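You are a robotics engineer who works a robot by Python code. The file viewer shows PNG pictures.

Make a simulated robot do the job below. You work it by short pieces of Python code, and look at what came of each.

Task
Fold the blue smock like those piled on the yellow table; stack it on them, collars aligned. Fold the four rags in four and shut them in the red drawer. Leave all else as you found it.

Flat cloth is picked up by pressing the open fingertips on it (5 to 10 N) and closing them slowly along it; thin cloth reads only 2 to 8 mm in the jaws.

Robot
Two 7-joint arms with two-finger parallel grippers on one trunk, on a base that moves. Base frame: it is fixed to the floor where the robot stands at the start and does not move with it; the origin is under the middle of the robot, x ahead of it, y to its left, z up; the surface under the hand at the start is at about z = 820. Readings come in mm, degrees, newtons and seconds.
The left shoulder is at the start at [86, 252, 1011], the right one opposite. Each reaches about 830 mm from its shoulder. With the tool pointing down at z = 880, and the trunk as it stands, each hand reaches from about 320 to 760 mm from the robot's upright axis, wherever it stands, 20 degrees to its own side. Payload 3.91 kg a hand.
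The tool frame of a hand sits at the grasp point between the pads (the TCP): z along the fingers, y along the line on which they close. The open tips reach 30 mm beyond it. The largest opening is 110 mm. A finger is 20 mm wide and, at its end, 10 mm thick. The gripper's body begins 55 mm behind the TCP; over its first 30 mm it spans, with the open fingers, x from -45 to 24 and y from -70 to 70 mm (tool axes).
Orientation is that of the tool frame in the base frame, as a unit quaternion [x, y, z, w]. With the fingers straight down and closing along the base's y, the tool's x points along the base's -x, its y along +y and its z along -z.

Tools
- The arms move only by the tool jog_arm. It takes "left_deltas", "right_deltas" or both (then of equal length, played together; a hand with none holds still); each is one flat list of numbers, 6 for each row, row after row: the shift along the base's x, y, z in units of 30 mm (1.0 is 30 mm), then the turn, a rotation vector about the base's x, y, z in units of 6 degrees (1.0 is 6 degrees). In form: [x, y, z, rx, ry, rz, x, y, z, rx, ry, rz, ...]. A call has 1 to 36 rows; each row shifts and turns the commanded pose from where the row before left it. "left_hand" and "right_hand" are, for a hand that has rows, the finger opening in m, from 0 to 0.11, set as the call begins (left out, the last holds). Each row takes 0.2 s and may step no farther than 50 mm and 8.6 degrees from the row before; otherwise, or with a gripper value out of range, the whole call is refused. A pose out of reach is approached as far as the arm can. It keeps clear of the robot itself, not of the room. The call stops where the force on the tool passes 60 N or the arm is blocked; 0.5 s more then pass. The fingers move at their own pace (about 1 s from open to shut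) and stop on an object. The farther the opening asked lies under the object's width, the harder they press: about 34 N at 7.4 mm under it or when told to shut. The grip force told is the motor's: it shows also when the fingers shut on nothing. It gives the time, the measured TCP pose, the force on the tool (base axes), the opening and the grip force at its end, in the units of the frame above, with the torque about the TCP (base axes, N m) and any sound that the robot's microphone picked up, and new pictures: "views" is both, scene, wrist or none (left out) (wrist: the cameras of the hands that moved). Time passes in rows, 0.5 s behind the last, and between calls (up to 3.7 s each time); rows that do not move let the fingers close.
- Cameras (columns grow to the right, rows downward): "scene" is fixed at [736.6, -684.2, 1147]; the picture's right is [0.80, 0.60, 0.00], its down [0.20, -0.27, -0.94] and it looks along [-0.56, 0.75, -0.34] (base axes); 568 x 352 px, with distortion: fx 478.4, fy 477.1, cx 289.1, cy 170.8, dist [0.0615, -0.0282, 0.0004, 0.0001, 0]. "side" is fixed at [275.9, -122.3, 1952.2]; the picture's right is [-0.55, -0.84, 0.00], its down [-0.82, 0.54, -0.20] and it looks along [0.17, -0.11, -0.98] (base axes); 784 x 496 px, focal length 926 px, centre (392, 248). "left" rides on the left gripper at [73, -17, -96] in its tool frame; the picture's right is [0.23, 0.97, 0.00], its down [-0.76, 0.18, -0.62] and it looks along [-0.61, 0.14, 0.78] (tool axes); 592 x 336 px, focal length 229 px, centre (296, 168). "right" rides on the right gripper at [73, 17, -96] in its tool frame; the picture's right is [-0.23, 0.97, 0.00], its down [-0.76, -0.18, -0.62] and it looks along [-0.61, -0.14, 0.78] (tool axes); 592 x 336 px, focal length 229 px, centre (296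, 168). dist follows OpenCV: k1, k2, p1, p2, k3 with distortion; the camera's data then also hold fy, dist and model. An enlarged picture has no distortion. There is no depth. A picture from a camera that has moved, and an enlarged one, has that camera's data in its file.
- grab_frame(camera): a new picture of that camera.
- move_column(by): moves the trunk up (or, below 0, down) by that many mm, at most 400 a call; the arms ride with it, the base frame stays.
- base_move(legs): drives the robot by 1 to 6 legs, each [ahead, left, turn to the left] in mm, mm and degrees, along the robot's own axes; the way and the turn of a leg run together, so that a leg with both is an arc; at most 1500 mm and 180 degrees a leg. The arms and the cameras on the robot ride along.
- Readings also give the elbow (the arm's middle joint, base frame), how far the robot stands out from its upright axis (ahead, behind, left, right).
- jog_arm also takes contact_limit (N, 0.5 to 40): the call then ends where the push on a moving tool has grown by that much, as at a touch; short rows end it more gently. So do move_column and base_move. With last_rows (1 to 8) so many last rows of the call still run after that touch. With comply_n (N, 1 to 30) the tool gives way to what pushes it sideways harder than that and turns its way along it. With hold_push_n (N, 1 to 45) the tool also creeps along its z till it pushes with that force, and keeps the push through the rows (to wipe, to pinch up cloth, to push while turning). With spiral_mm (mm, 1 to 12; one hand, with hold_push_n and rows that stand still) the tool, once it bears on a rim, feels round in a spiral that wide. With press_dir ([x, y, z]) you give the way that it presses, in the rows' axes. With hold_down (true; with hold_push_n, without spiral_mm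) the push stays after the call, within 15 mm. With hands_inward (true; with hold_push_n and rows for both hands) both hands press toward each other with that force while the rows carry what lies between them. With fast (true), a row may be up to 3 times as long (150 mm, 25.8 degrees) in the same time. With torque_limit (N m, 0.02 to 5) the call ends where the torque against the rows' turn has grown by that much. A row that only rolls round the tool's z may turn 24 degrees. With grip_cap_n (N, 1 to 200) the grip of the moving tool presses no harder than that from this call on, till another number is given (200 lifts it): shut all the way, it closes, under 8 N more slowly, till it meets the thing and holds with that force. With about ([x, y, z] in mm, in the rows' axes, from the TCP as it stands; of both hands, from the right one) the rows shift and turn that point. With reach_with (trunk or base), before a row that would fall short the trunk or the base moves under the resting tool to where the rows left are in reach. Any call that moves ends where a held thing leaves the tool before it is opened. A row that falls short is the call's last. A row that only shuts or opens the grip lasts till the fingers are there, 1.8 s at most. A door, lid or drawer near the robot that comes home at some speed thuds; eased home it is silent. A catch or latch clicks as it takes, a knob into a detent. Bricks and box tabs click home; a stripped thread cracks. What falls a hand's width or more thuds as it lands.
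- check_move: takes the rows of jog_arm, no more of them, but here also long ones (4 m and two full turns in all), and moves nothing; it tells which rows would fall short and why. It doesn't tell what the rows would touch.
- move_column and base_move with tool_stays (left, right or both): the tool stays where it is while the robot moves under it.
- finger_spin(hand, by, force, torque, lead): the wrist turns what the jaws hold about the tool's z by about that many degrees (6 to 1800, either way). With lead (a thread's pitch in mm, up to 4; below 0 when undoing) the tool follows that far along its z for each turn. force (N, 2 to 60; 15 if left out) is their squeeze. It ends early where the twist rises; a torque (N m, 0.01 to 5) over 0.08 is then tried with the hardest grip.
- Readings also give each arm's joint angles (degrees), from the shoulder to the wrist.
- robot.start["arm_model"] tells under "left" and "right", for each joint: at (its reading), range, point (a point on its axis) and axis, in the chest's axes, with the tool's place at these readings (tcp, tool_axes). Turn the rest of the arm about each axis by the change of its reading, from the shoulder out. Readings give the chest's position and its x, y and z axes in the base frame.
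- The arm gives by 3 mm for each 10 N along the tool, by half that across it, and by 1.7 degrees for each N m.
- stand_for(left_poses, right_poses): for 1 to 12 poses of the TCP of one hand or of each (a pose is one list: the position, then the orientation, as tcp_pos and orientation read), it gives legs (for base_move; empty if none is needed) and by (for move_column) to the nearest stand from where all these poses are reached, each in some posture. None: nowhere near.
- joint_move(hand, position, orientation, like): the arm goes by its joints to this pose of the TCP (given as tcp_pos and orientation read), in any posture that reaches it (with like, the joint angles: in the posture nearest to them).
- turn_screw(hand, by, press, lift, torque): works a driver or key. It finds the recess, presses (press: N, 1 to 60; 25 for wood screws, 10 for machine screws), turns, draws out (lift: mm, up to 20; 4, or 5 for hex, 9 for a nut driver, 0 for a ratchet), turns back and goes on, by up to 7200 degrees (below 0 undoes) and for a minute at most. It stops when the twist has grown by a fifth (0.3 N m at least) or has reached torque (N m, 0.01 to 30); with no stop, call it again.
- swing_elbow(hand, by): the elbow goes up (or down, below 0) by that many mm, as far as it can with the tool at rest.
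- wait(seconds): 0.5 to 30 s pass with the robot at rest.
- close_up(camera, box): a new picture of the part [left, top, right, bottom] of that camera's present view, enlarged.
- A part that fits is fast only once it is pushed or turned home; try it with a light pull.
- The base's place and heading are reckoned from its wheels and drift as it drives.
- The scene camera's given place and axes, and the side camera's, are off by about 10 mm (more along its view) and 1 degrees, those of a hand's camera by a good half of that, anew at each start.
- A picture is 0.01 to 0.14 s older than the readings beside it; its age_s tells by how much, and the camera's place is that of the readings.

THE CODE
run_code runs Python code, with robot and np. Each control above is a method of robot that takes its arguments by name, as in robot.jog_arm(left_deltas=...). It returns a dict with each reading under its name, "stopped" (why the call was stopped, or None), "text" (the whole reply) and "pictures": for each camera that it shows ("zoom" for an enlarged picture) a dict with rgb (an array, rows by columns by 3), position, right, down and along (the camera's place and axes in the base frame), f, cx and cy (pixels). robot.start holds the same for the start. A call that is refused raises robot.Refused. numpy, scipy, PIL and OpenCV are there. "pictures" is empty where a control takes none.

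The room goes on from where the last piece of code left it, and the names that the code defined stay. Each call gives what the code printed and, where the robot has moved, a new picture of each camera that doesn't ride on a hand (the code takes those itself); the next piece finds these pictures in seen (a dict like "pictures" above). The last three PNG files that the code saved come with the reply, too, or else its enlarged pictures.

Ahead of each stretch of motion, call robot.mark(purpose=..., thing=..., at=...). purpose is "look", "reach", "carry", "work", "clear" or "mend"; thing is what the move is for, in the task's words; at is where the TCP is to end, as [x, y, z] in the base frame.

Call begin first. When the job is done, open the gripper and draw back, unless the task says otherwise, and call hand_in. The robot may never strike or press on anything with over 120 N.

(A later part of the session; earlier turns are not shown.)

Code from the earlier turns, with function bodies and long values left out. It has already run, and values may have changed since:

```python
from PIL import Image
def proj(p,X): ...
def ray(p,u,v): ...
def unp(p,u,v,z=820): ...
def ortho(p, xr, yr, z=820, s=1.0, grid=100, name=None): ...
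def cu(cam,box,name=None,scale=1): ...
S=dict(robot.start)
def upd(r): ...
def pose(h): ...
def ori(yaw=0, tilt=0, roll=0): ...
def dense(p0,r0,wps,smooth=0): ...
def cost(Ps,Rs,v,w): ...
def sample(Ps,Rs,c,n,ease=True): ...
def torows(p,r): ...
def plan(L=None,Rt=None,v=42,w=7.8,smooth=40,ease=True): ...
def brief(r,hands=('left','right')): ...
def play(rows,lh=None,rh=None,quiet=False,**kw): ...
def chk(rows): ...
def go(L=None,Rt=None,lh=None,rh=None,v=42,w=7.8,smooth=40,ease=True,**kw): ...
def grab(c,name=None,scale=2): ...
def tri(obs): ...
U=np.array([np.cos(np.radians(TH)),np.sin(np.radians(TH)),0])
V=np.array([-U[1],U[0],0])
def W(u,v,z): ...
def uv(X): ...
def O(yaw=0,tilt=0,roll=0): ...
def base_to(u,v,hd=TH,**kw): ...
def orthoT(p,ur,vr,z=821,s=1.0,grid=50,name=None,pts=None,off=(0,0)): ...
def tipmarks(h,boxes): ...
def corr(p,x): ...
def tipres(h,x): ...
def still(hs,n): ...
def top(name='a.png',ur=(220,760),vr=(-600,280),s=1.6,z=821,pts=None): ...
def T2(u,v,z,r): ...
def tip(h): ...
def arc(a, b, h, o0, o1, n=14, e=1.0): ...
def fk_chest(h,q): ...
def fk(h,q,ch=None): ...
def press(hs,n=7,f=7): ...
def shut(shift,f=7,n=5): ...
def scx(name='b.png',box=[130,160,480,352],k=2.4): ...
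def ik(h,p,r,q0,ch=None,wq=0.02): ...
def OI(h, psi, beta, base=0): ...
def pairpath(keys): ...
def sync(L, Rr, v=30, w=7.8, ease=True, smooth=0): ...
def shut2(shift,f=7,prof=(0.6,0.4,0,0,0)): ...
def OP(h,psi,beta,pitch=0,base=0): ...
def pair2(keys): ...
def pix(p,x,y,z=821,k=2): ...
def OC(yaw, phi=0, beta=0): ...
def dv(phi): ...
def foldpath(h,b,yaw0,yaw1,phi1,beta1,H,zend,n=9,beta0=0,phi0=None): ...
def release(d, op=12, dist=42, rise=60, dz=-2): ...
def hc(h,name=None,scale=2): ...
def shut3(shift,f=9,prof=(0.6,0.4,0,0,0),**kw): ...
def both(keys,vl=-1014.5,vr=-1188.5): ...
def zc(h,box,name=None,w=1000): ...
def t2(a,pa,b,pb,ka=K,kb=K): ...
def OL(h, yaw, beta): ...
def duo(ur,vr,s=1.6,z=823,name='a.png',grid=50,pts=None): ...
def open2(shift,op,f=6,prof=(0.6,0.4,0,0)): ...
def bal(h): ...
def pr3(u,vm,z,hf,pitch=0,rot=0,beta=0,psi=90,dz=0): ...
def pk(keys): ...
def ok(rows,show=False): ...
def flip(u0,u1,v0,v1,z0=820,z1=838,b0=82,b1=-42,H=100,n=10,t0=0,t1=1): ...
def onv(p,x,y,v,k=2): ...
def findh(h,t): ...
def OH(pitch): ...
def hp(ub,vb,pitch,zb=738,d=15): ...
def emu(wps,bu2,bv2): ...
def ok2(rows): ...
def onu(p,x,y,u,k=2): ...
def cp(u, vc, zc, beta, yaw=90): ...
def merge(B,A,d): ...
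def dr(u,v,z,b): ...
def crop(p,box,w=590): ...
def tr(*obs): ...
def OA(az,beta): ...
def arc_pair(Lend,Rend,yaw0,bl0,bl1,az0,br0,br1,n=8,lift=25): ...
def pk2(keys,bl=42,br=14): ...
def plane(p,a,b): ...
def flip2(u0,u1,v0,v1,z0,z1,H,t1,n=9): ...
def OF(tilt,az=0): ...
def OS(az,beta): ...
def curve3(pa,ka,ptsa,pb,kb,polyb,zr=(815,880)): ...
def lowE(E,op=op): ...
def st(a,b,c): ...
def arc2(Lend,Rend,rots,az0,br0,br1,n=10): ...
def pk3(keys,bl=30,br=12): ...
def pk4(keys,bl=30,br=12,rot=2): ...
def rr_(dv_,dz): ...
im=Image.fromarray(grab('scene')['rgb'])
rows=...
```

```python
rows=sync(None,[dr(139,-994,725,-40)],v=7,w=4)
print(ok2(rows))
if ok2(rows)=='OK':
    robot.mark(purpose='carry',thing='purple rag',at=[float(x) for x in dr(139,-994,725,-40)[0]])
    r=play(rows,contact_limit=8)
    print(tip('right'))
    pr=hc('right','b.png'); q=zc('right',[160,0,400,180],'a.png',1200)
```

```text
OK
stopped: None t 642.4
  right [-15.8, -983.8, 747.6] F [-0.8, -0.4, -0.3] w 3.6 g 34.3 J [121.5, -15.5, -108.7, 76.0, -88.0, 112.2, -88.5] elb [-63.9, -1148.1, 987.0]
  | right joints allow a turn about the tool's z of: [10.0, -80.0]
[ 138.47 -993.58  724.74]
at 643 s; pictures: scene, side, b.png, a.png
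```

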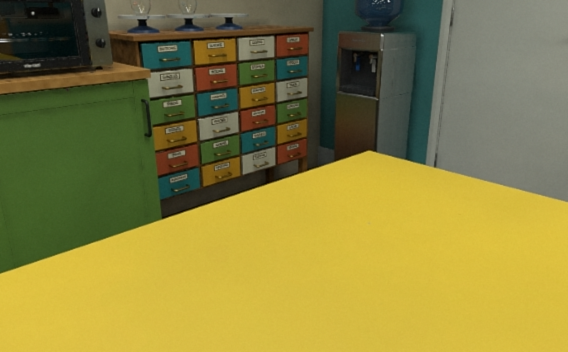

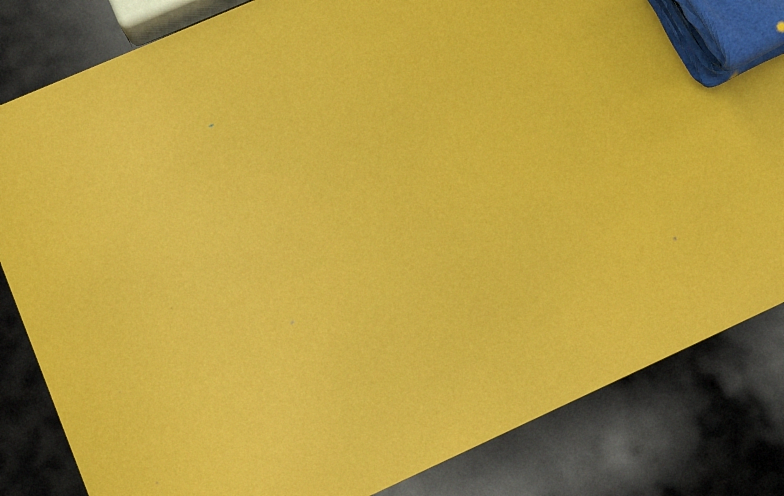

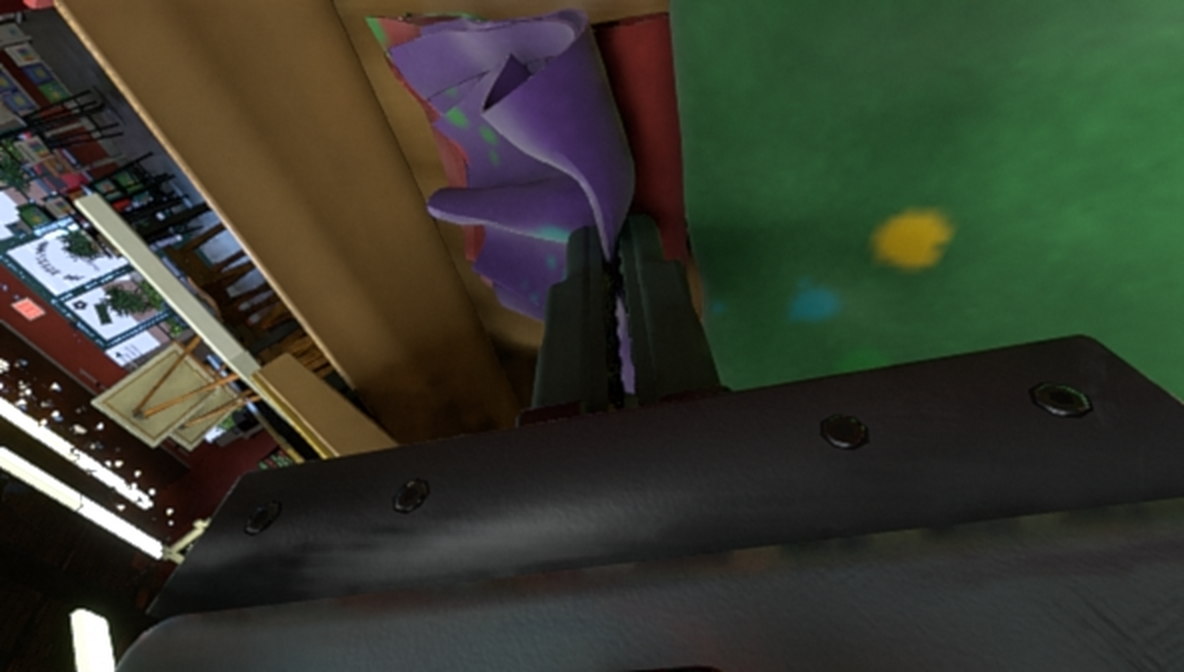

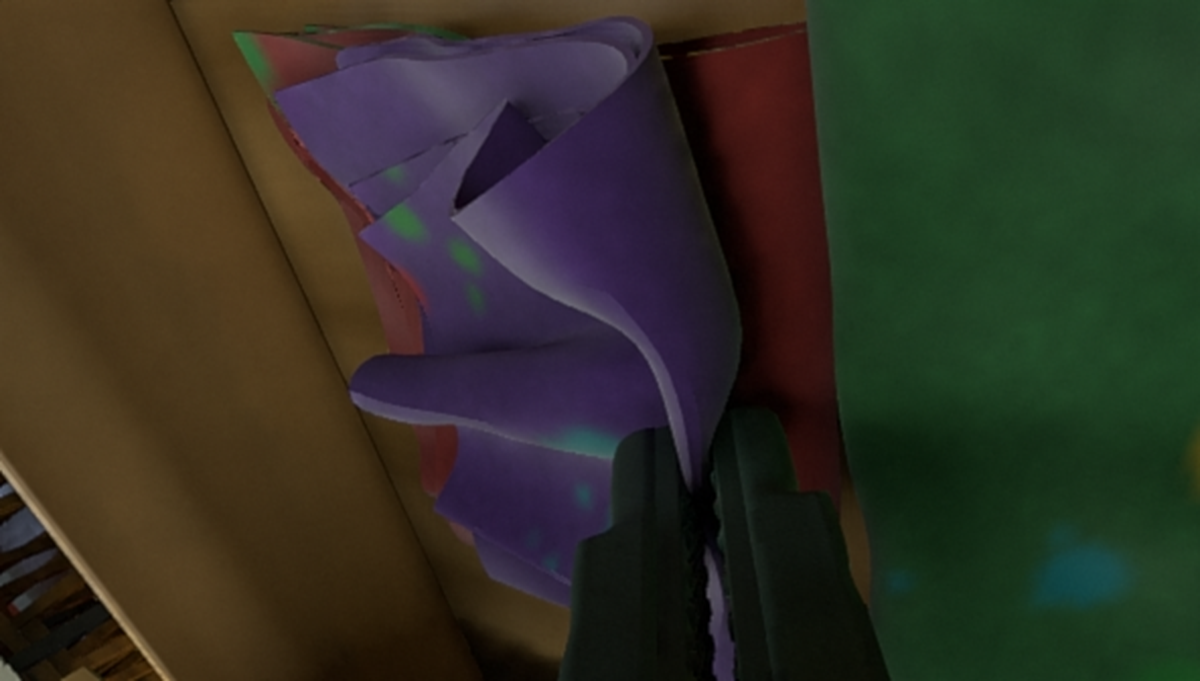

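```python
robot.mark(purpose='clear',thing='purple rag',at=[float(x) for x in dr(139,-994,730,-40)[0]])
rows={'right':np.array([rr_(0,3),rr_(0,2),rr_(0,0)])}
r=play(rows,rh=32)
print(tip('right'))
pr=hc('right','b.png'); q=zc('right',[160,0,400,180],'a.png',1200)
```

```text
stopped: None t 643.2
  right [-15.2, -983.8, 752.8] F [-0.3, 0.1, -0.2] w 31.6 g 0.1 J [121.9, -15.5, -108.3, 75.8, -87.4, 112.8, -88.7] elb [-64.0, -1147.9, 988.9]
  | right joints allow a turn about the tool's z of: [20.0, -80.0]
[ 138.8  -993.56  730.  ]
at 643 s; pictures: scene, side, b.png, a.png
```

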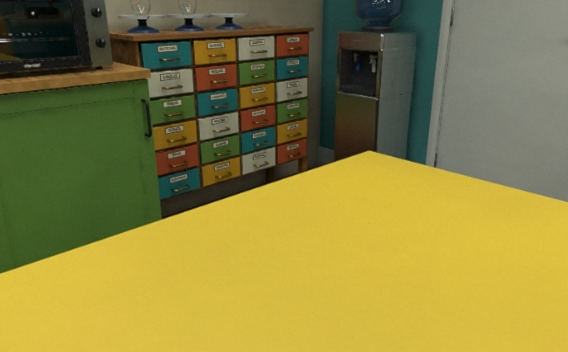

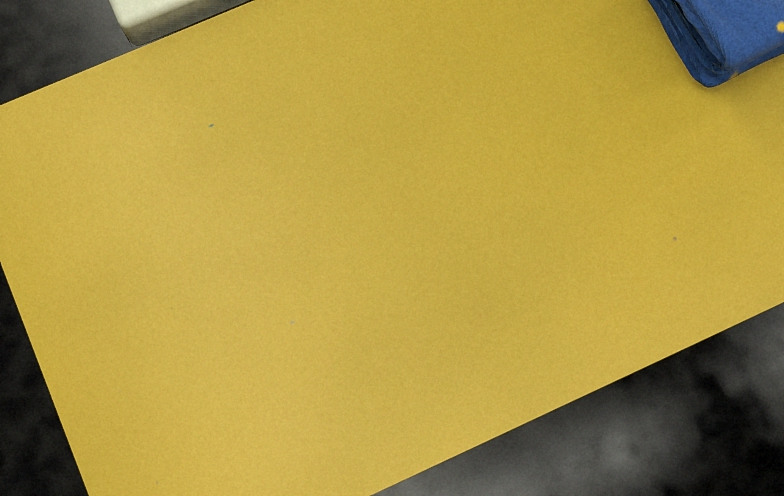

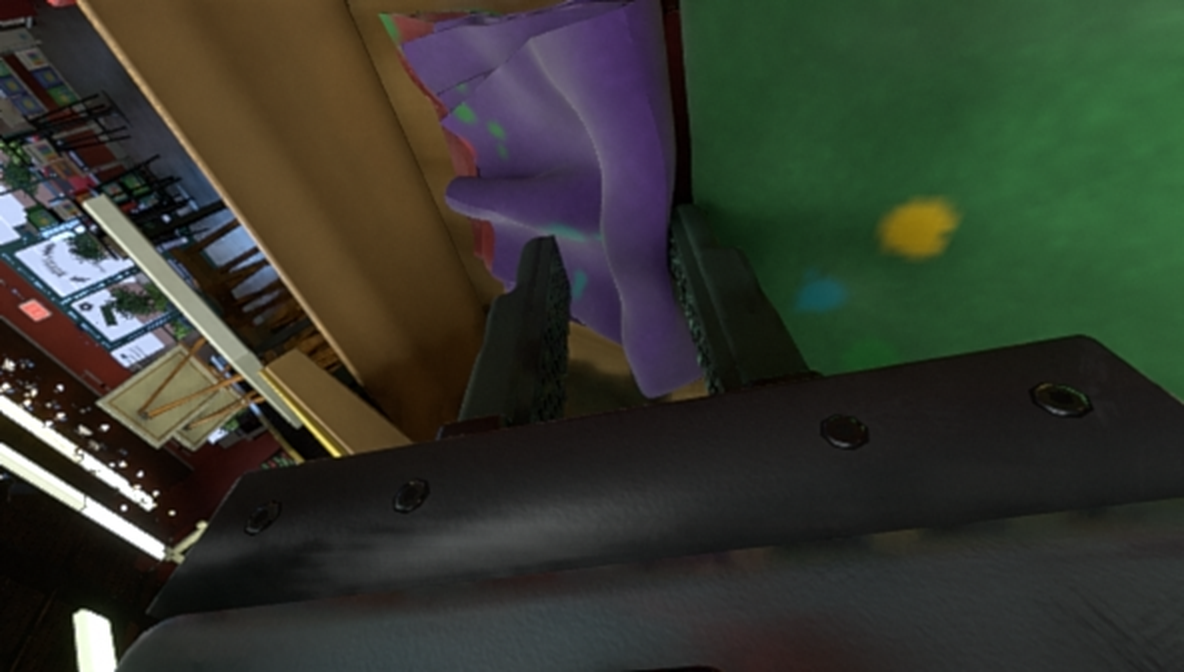

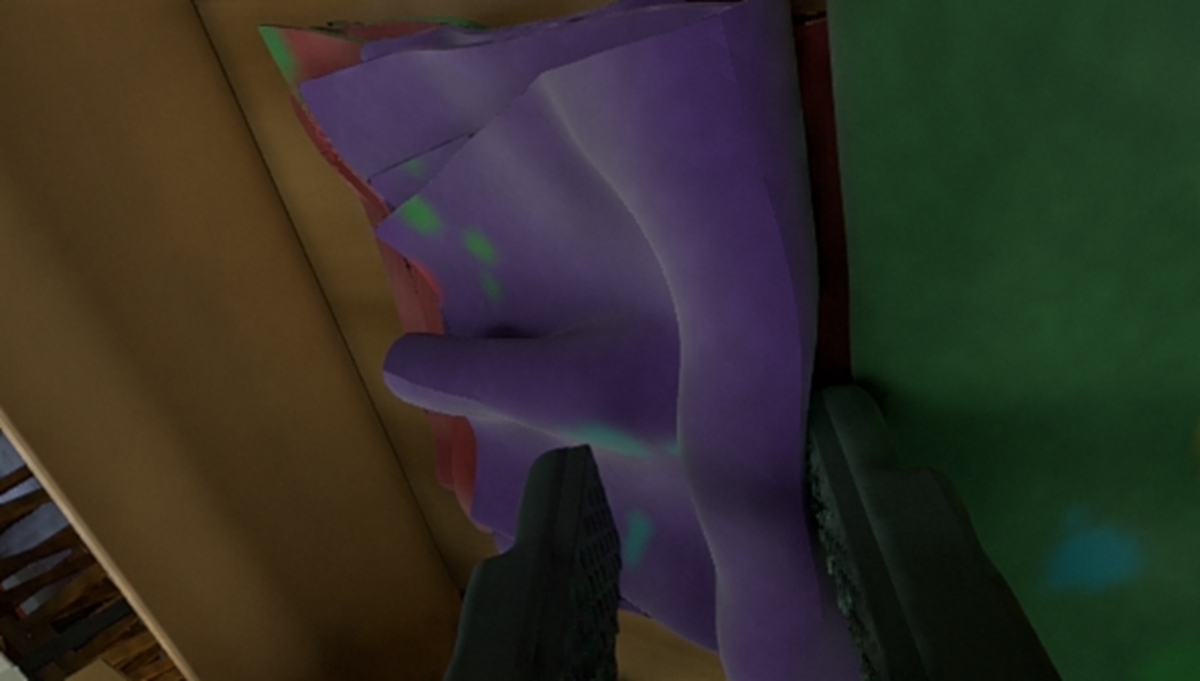

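```python
for yaw in (90,-90):
    wp=[dr(139,-980,737,-36),dr(137,-972,765,-26),T2(132,-1010,800,OC(yaw*0.35,-90,-8)),T2(134,-1060,790,OC(yaw*0.8,-90,0)),T2(135,-1068,770,OC(yaw,-90,0))]
    rows=sync(None,wp,v=22,w=7.8)
    print(yaw,len(rows['right']),ok2(rows))
    rows=sync(None,wp+[T2(137,-1068,712,OC(yaw,-90,0))],v=22,w=7.8)
    print(yaw,len(rows['right']),ok2(rows))
    print(OC(yaw,-90,0).apply([1,0,0])@np.array([U,V]).T)
```

```text
90 16 right hand would fall short: row 16 (row 16: joint 7 at its end (1 is at the shoulder); short by 4.0 mm and 4.0 degrees; another posture of the arm reaches the last pose;
90 18 right hand would fall short: row 15 (row 15: joint 7 at its end (1 is at the shoulder); short by 8.0 mm and 5.0 degrees; another posture of the arm reaches the last pose;
[-0. -1.]
-90 16 OK
-90 18 OK
[0. 1.]
at 643 s; pictures: scene, side
```

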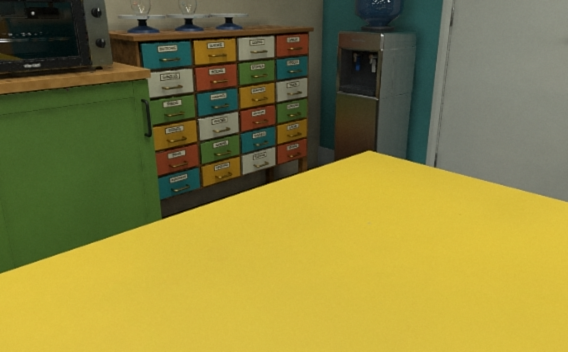

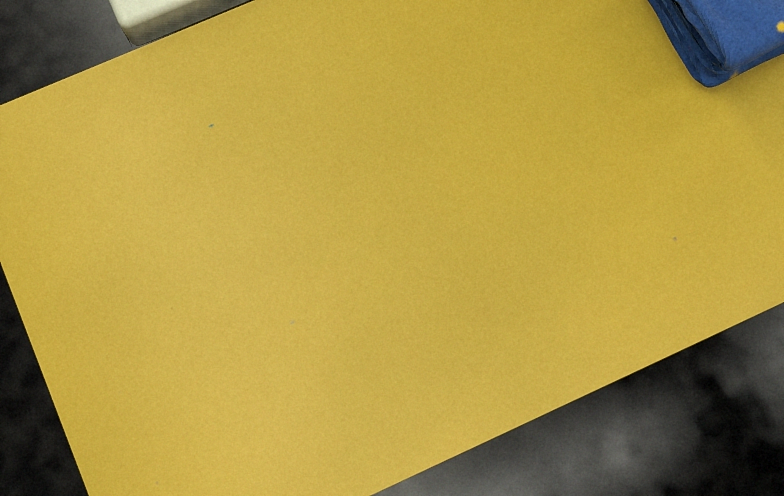

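```python
yaw=-90
wp=[dr(139,-980,737,-36),dr(137,-972,765,-26),T2(132,-1000,795,OC(yaw*0.35,-90,-8)),T2(134,-1045,795,OC(yaw*0.8,-90,0)),T2(135,-1062,785,OC(yaw,-90,0))]
rows=sync(None,wp,v=18,w=7.8)
print(ok2(rows))
robot.mark(purpose='mend',thing='purple rag',at=[float(x) for x in wp[-1][0]])
r=play(rows)
print(tip('right'))
pr=hc('right','b.png')
orthoT(pr,(30,240),(-1180,-920),z=714,s=4,name='a.png')
```

```text
OK
stopped: None t 646.9
  right [-33.1, -1070.5, 814.6] F [0.2, 0.5, 0.0] w 31.6 g 0.2 J [130.0, 24.1, -97.7, 117.3, -88.5, 82.7, 2.8] elb [-96.9, -1371.0, 1042.0]
  | right joints allow a turn about the tool's z of: [170.0, -170.0]
[  134.89 -1062.36   784.6 ]
at 647 s; pictures: scene, side, b.png, a.png
```

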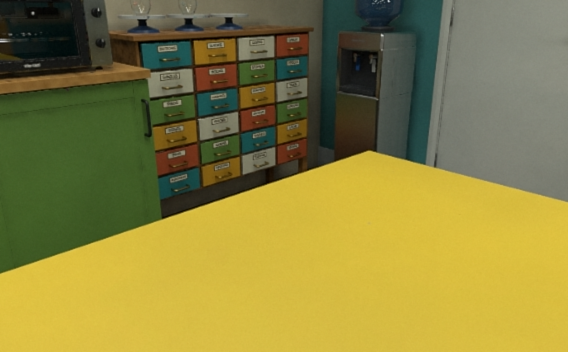

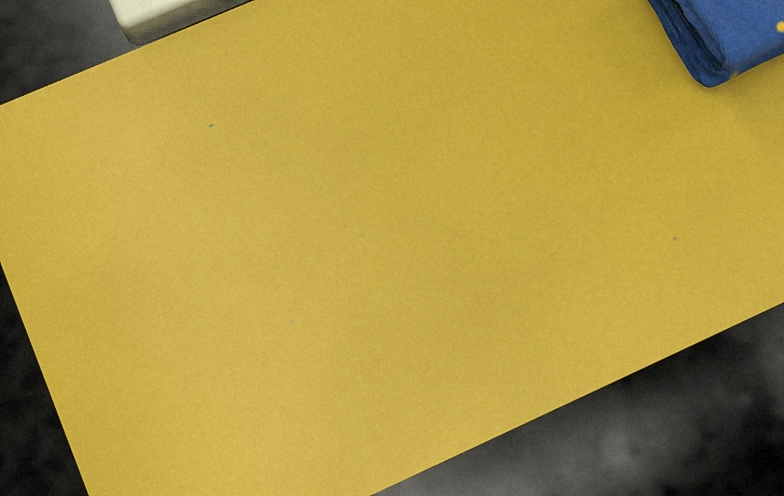

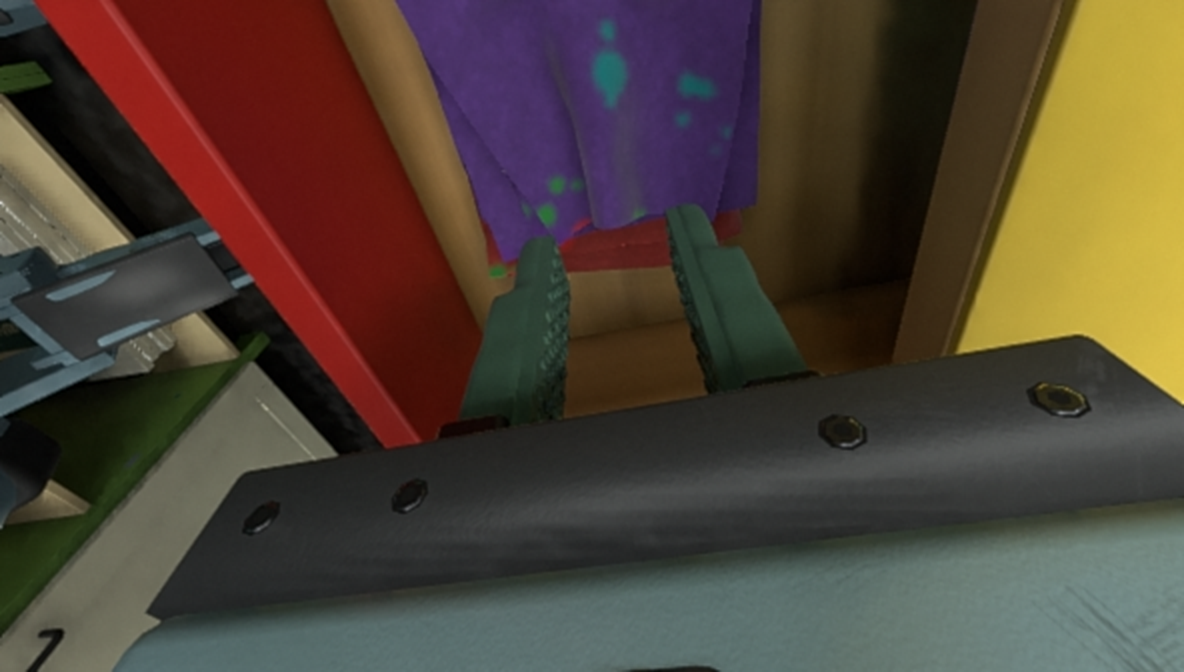

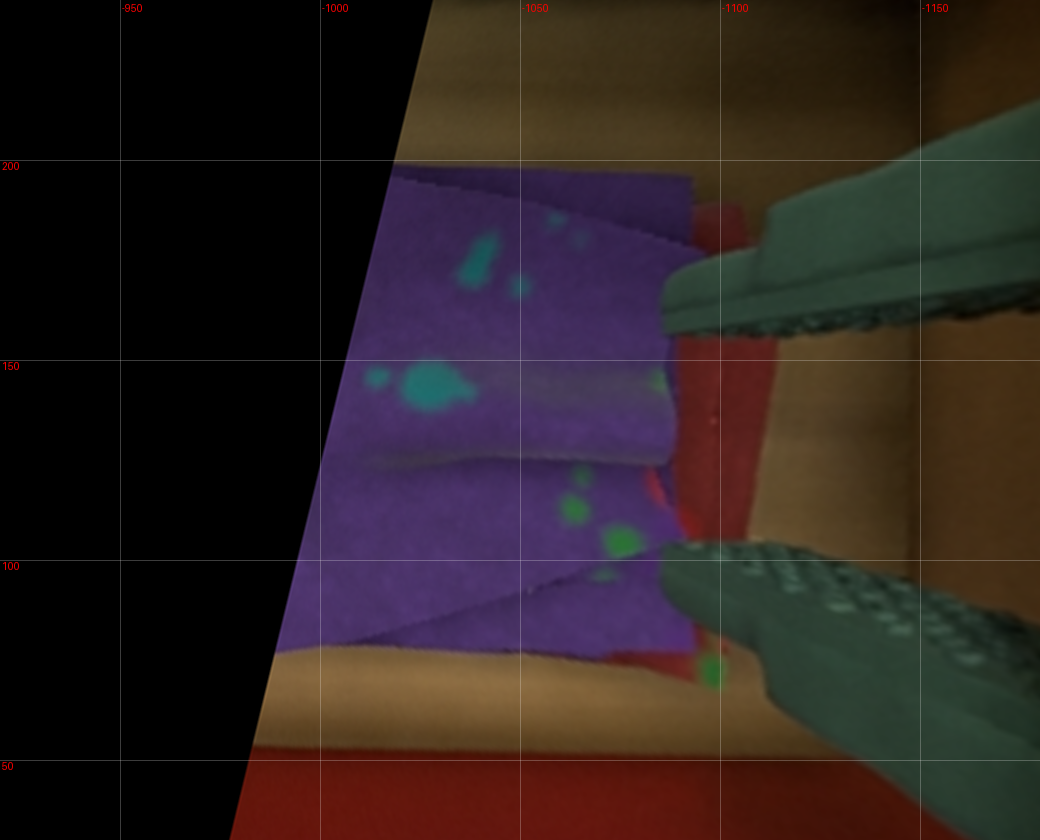

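```python
t=T2(132,-1071,735,OC(-90,-90,0))
rows=sync(None,[t],v=16)
robot.mark(purpose='mend',thing='purple rag',at=[float(x) for x in T2(132,-1071,712,OC(-90,-90,0))[0]])
r=play(rows,rh=38)
print(tip('right'))
pr=hc('right','b.png')
q=zc('right',[180,0,440,190],'a.png',1200)
orthoT(pr,(30,240),(-1180,-920),z=714,s=4,name='c.png')
```

```text
stopped: None t 648.3
  right [-36.9, -1078.6, 765.7] F [0.3, 0.5, 0.0] w 37.6 g 0.0 J [126.0, 24.9, -101.0, 117.8, -94.2, 80.4, 3.0] elb [-96.9, -1376.0, 1010.1]
  | right joints allow a turn about the tool's z of: [170.0, -170.0]
[  132.21 -1071.18   735.7 ]
at 648 s; pictures: scene, side, b.png, a.png, c.png
```

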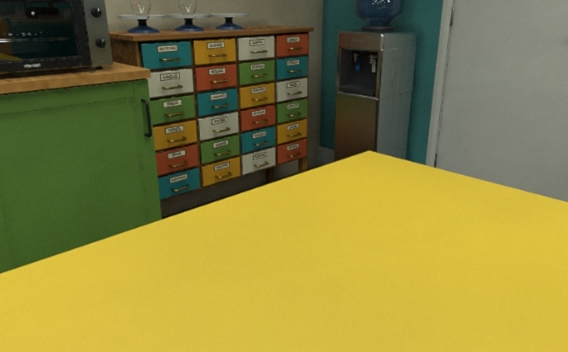

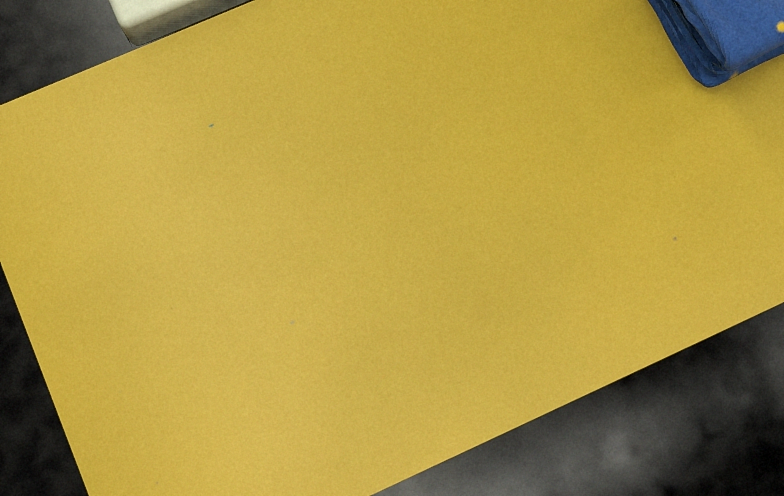

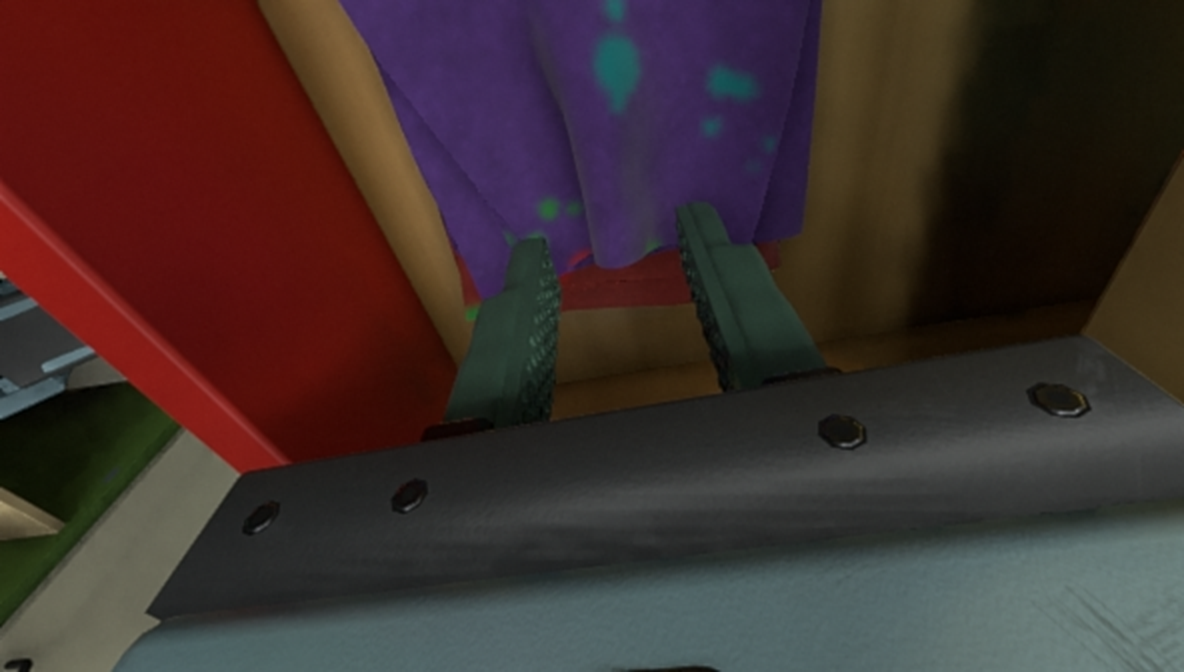

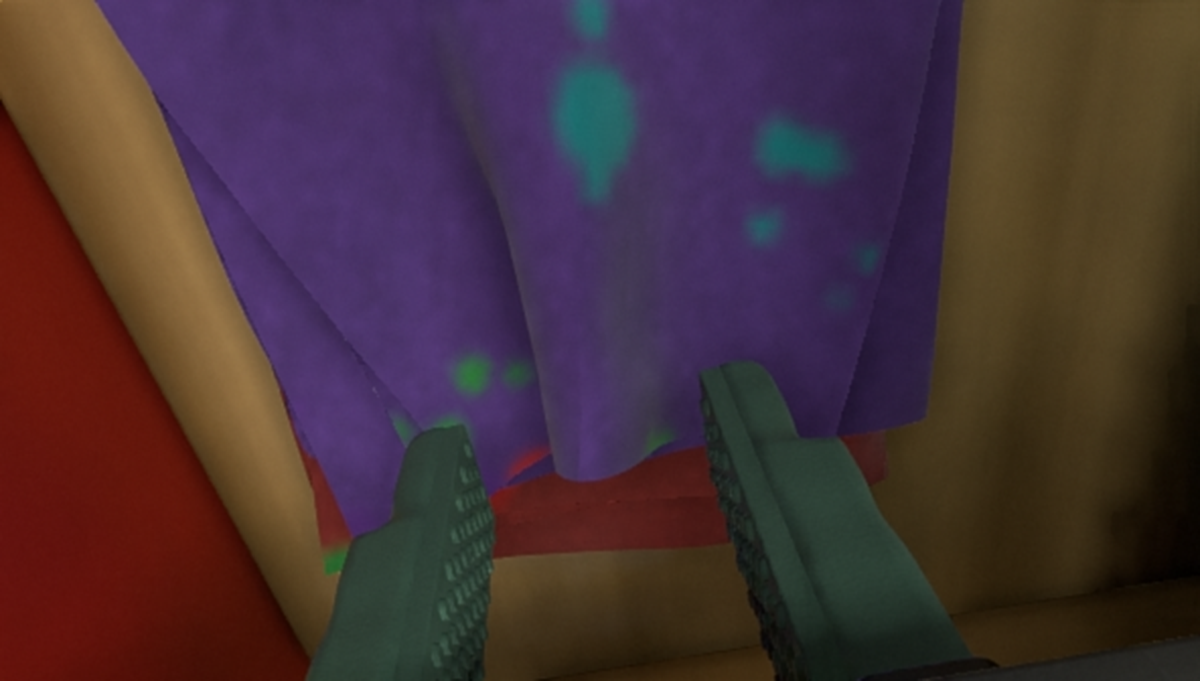

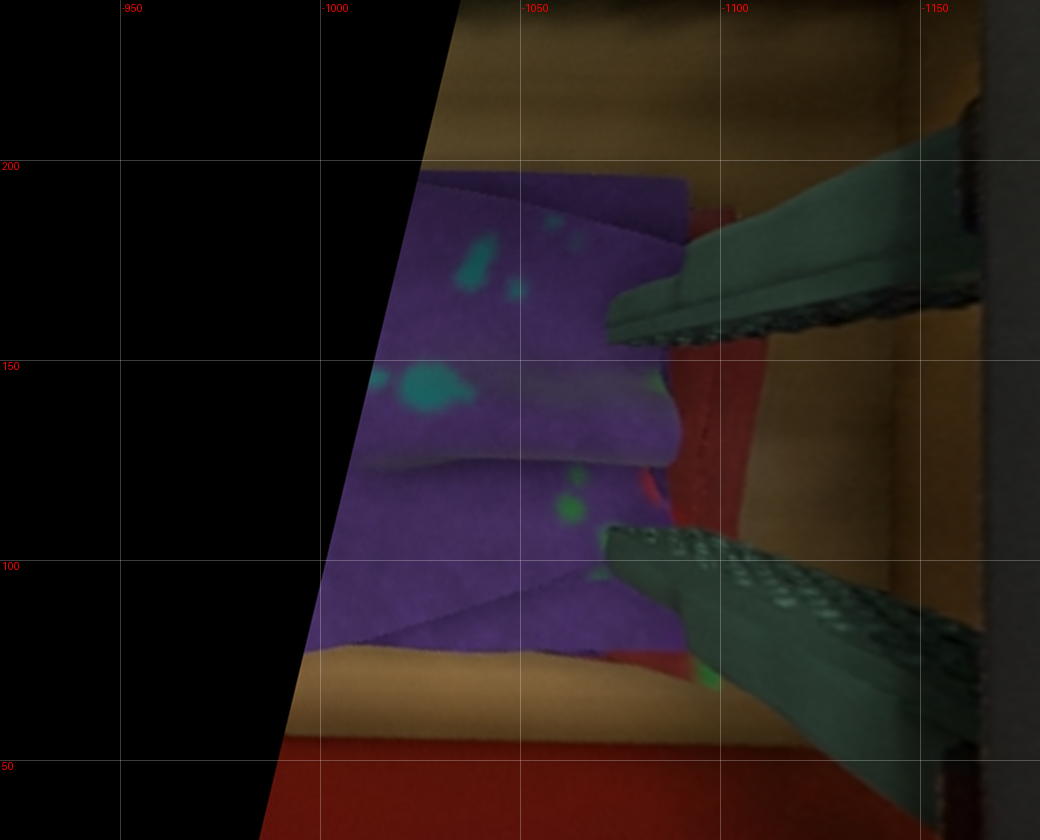

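```python
robot.mark(purpose='mend',thing='purple rag',at=[float(x) for x in T2(134,-1069,712,OC(-90,-90,0))[0]])
r=play(sync(None,[T2(134,-1069,718,OC(-90,-90,0))],v=9),contact_limit=5)
print(tip('right'))
r=press(['right'],5,4.5)
print(tip('right'))
q=zc('right',[180,0,440,190],'c.png',1200)
```

```text
stopped: None t 649.5
  right [-35.0, -1076.3, 747.9] F [0.7, 0.2, 0.4] w 37.6 g 0.1 J [124.1, 24.2, -102.2, 116.6, -96.4, 79.3, 2.9] elb [-95.0, -1372.1, 998.8]
  | right joints allow a turn about the tool's z of: [170.0, -170.0]
[  133.72 -1068.62   717.9 ]
stopped: None t 650.9
  right [-35.4, -1076.5, 739.6] F [0.5, 0.5, 0.2] w 37.6 g 0.1 J [123.2, 24.1, -102.8, 116.2, -97.5, 78.8, 2.9] elb [-95.0, -1372.0, 994.0]
  | right joints allow a turn about the tool's z of: [170.0, -170.0]
[  133.36 -1068.88   709.6 ]
at 651 s; pictures: scene, side, c.png
```

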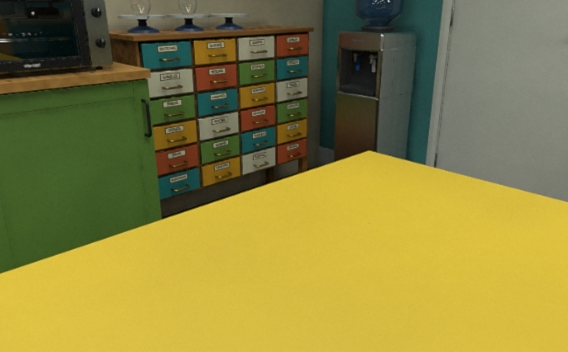

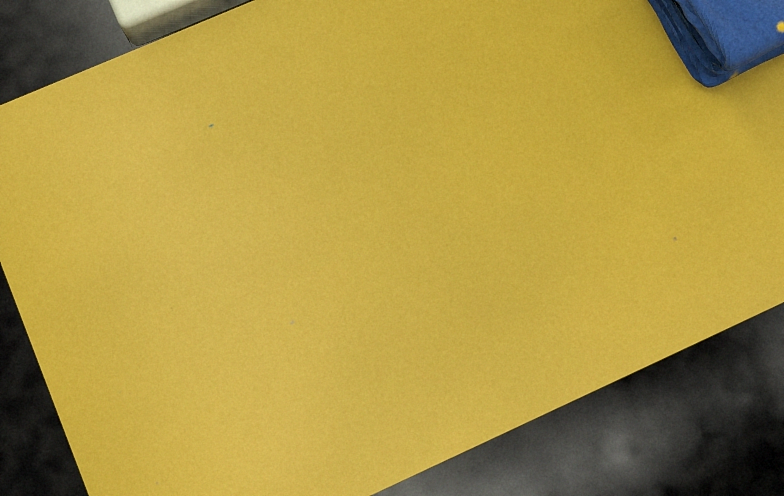

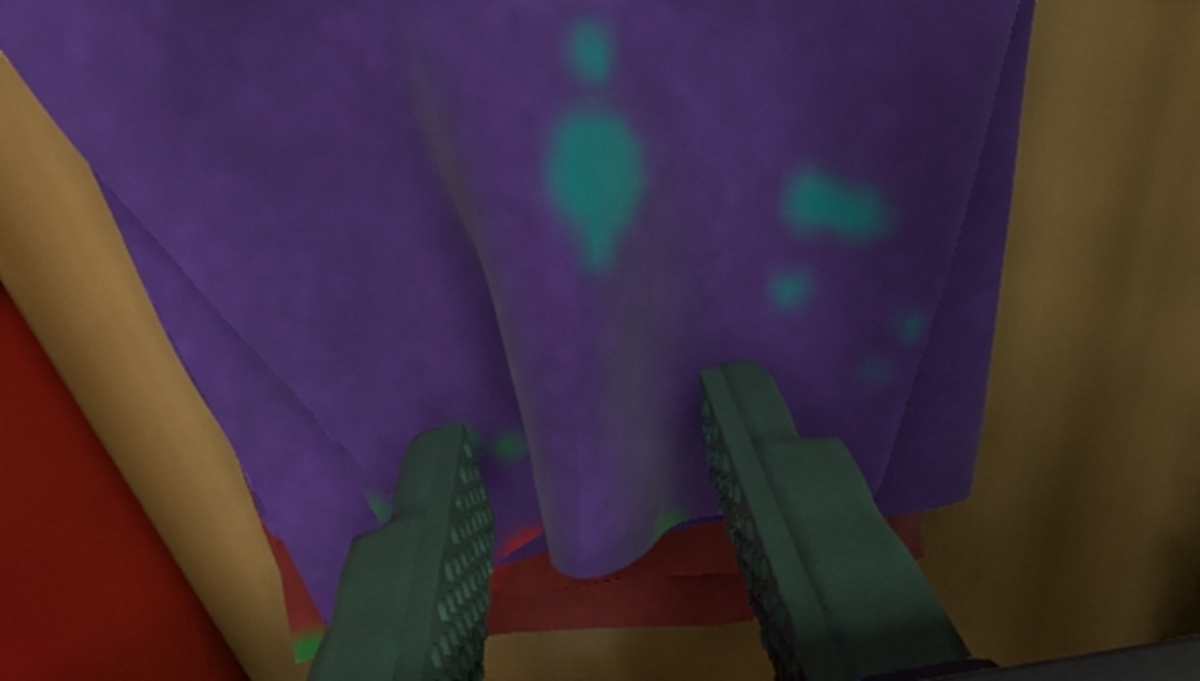

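```python
r=press(['right'],7,4.5)
print(tip('right'))
q=zc('right',[180,0,440,190],'c.png',1200)
```

```text
stopped: None t 652.8
  right [-35.0, -1076.5, 732.1] F [0.1, 0.2, 2.3] w 37.7 g 0.7 J [122.5, 23.9, -103.3, 115.8, -98.4, 78.4, 2.9] elb [-95.0, -1371.0, 990.1]
  | right joints allow a turn about the tool's z of: [170.0, -170.0]
[  133.75 -1068.81   702.1 ]
at 653 s; pictures: scene, side, c.png
```

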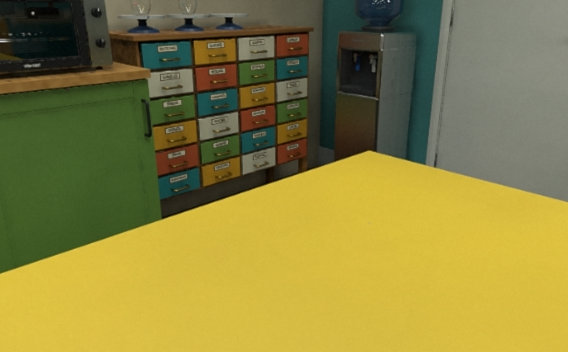

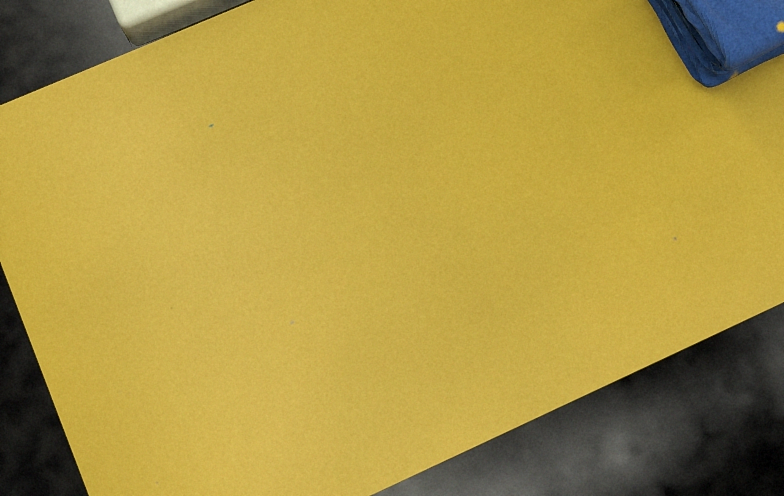

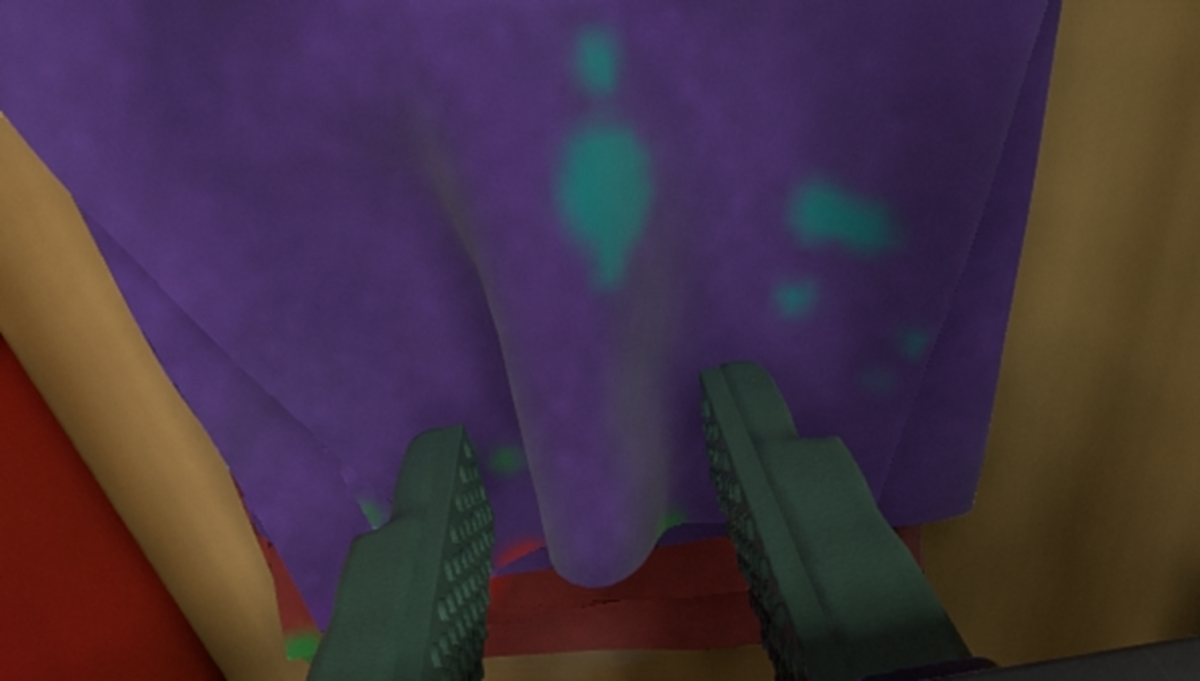

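```python
r=open2({'right':(-2,0)},56,f=4,prof=(0.6,0.4,0))
print(tip('right'))
q=zc('right',[160,0,460,200],'c.png',1200)
```

```text
stopped: None t 653.9
  right [-36.7, -1076.2, 732.1] F [1.7, 0.9, 3.4] w 55.4 g 0.1 J [122.4, 24.0, -103.3, 116.2, -98.7, 78.4, 3.8] elb [-96.0, -1371.1, 989.1]
  | right joints allow a turn about the tool's z of: [170.0, -170.0]
[  132.07 -1068.82   702.1 ]
at 654 s; pictures: scene, side, c.png
```

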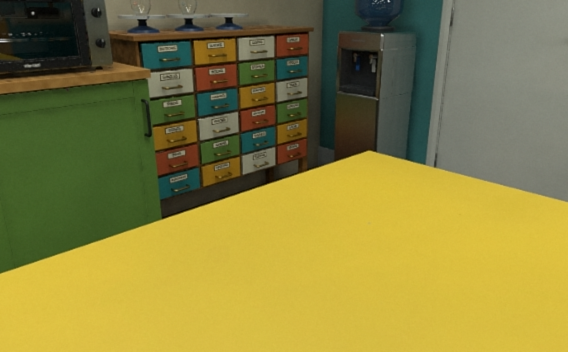

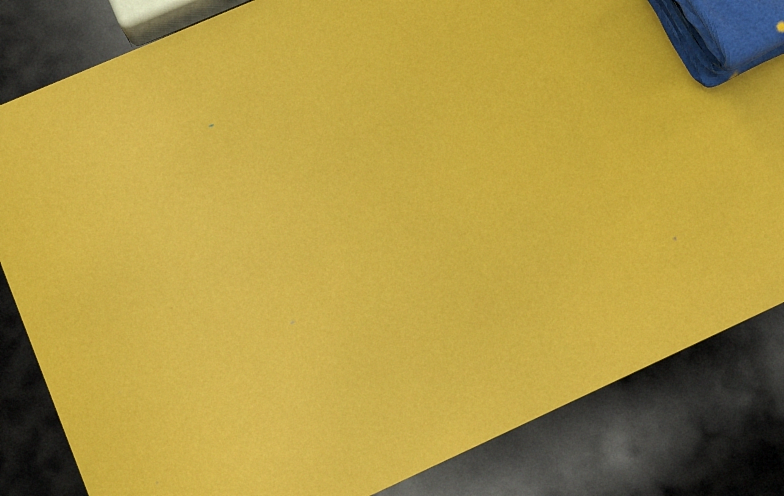

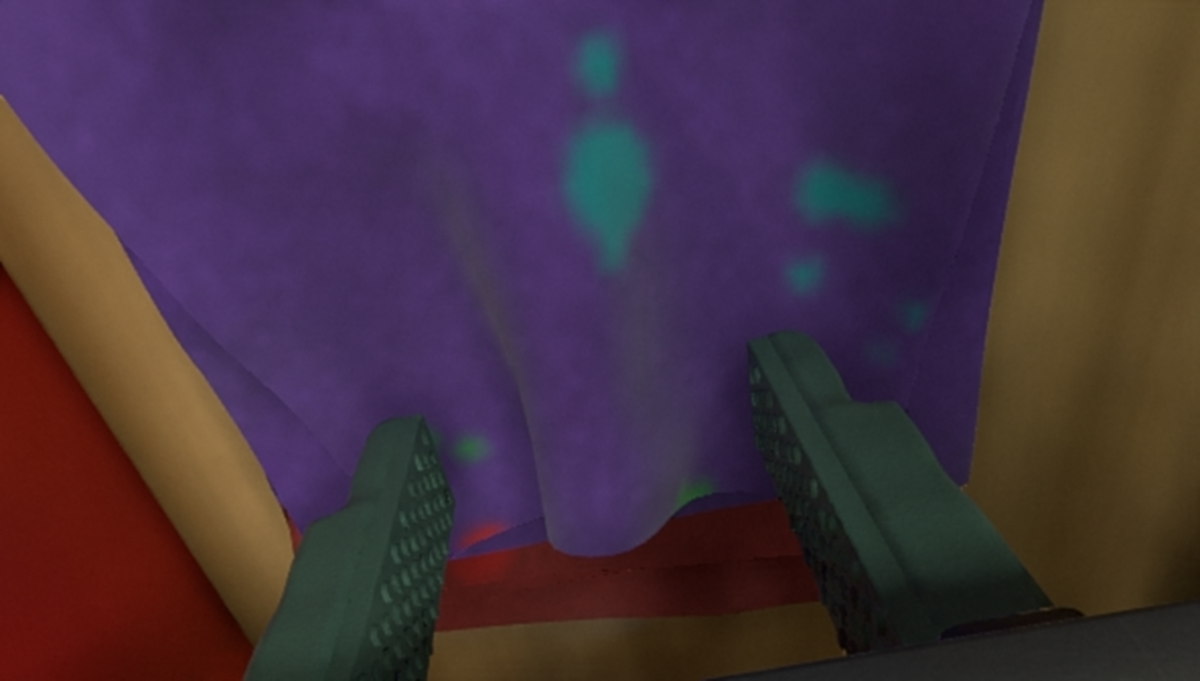

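```python
pr=hc('right','b.png')
orthoT(pr,(30,240),(-1180,-920),z=712,s=4,name='c.png',grid=25)
```

```text
at 654 s; pictures: b.png, c.png
```

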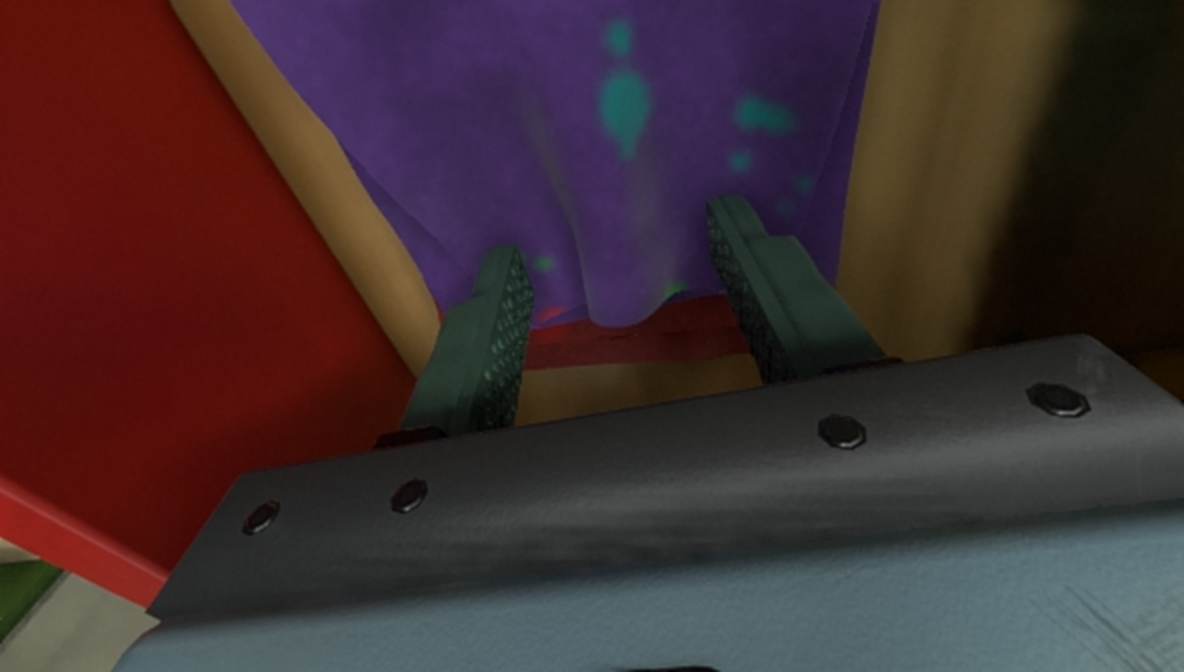

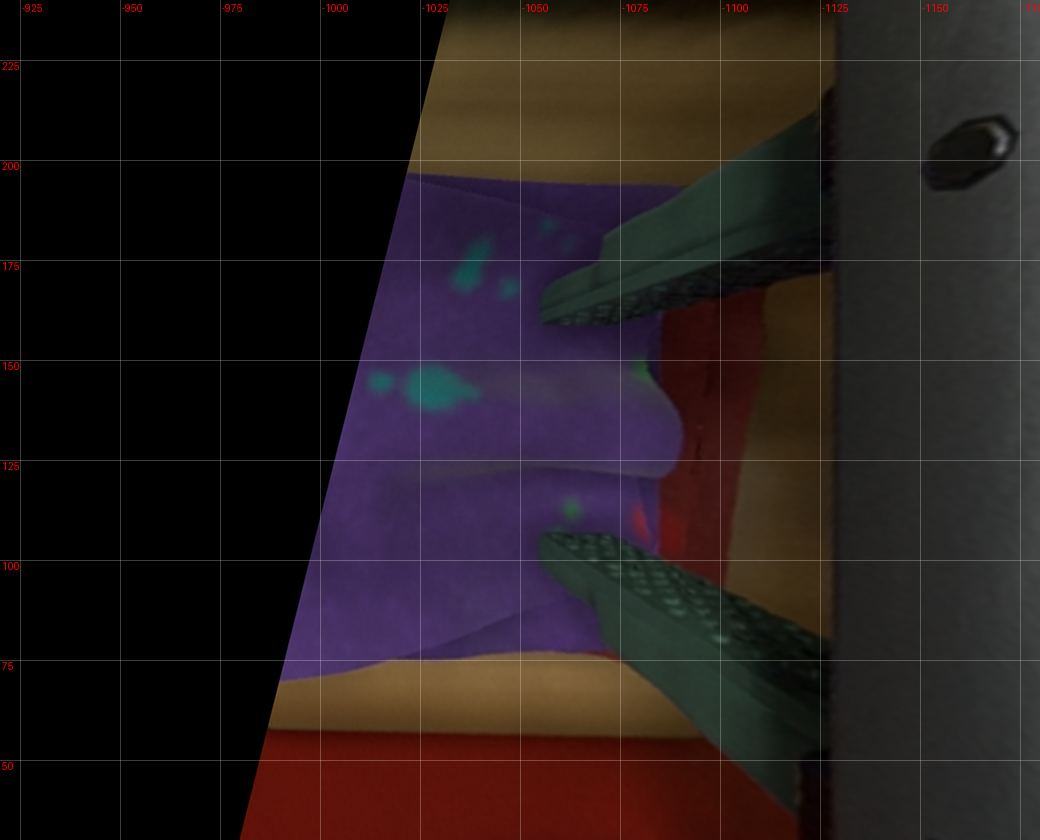

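```python
r=open2({'right':(-1,0)},80,f=4,prof=(0.6,0.4,0))
print(tip('right'))
pr=hc('right','b.png')
orthoT(pr,(30,240),(-1180,-920),z=712,s=4,name='c.png',grid=25)
q=zc('right',[140,0,480,210],'a.png',1200)
```

```text
stopped: None t 654.8
  right [-38.1, -1075.6, 732.5] F [0.0, 0.1, 3.9] w 79.2 g 0.1 J [122.4, 24.0, -103.3, 116.4, -98.7, 78.5, 3.6] elb [-95.1, -1370.9, 988.9]
  | right joints allow a turn about the tool's z of: [170.0, -170.0]
[  130.55 -1068.41   702.5 ]
at 655 s; pictures: scene, side, b.png, c.png, a.png
```

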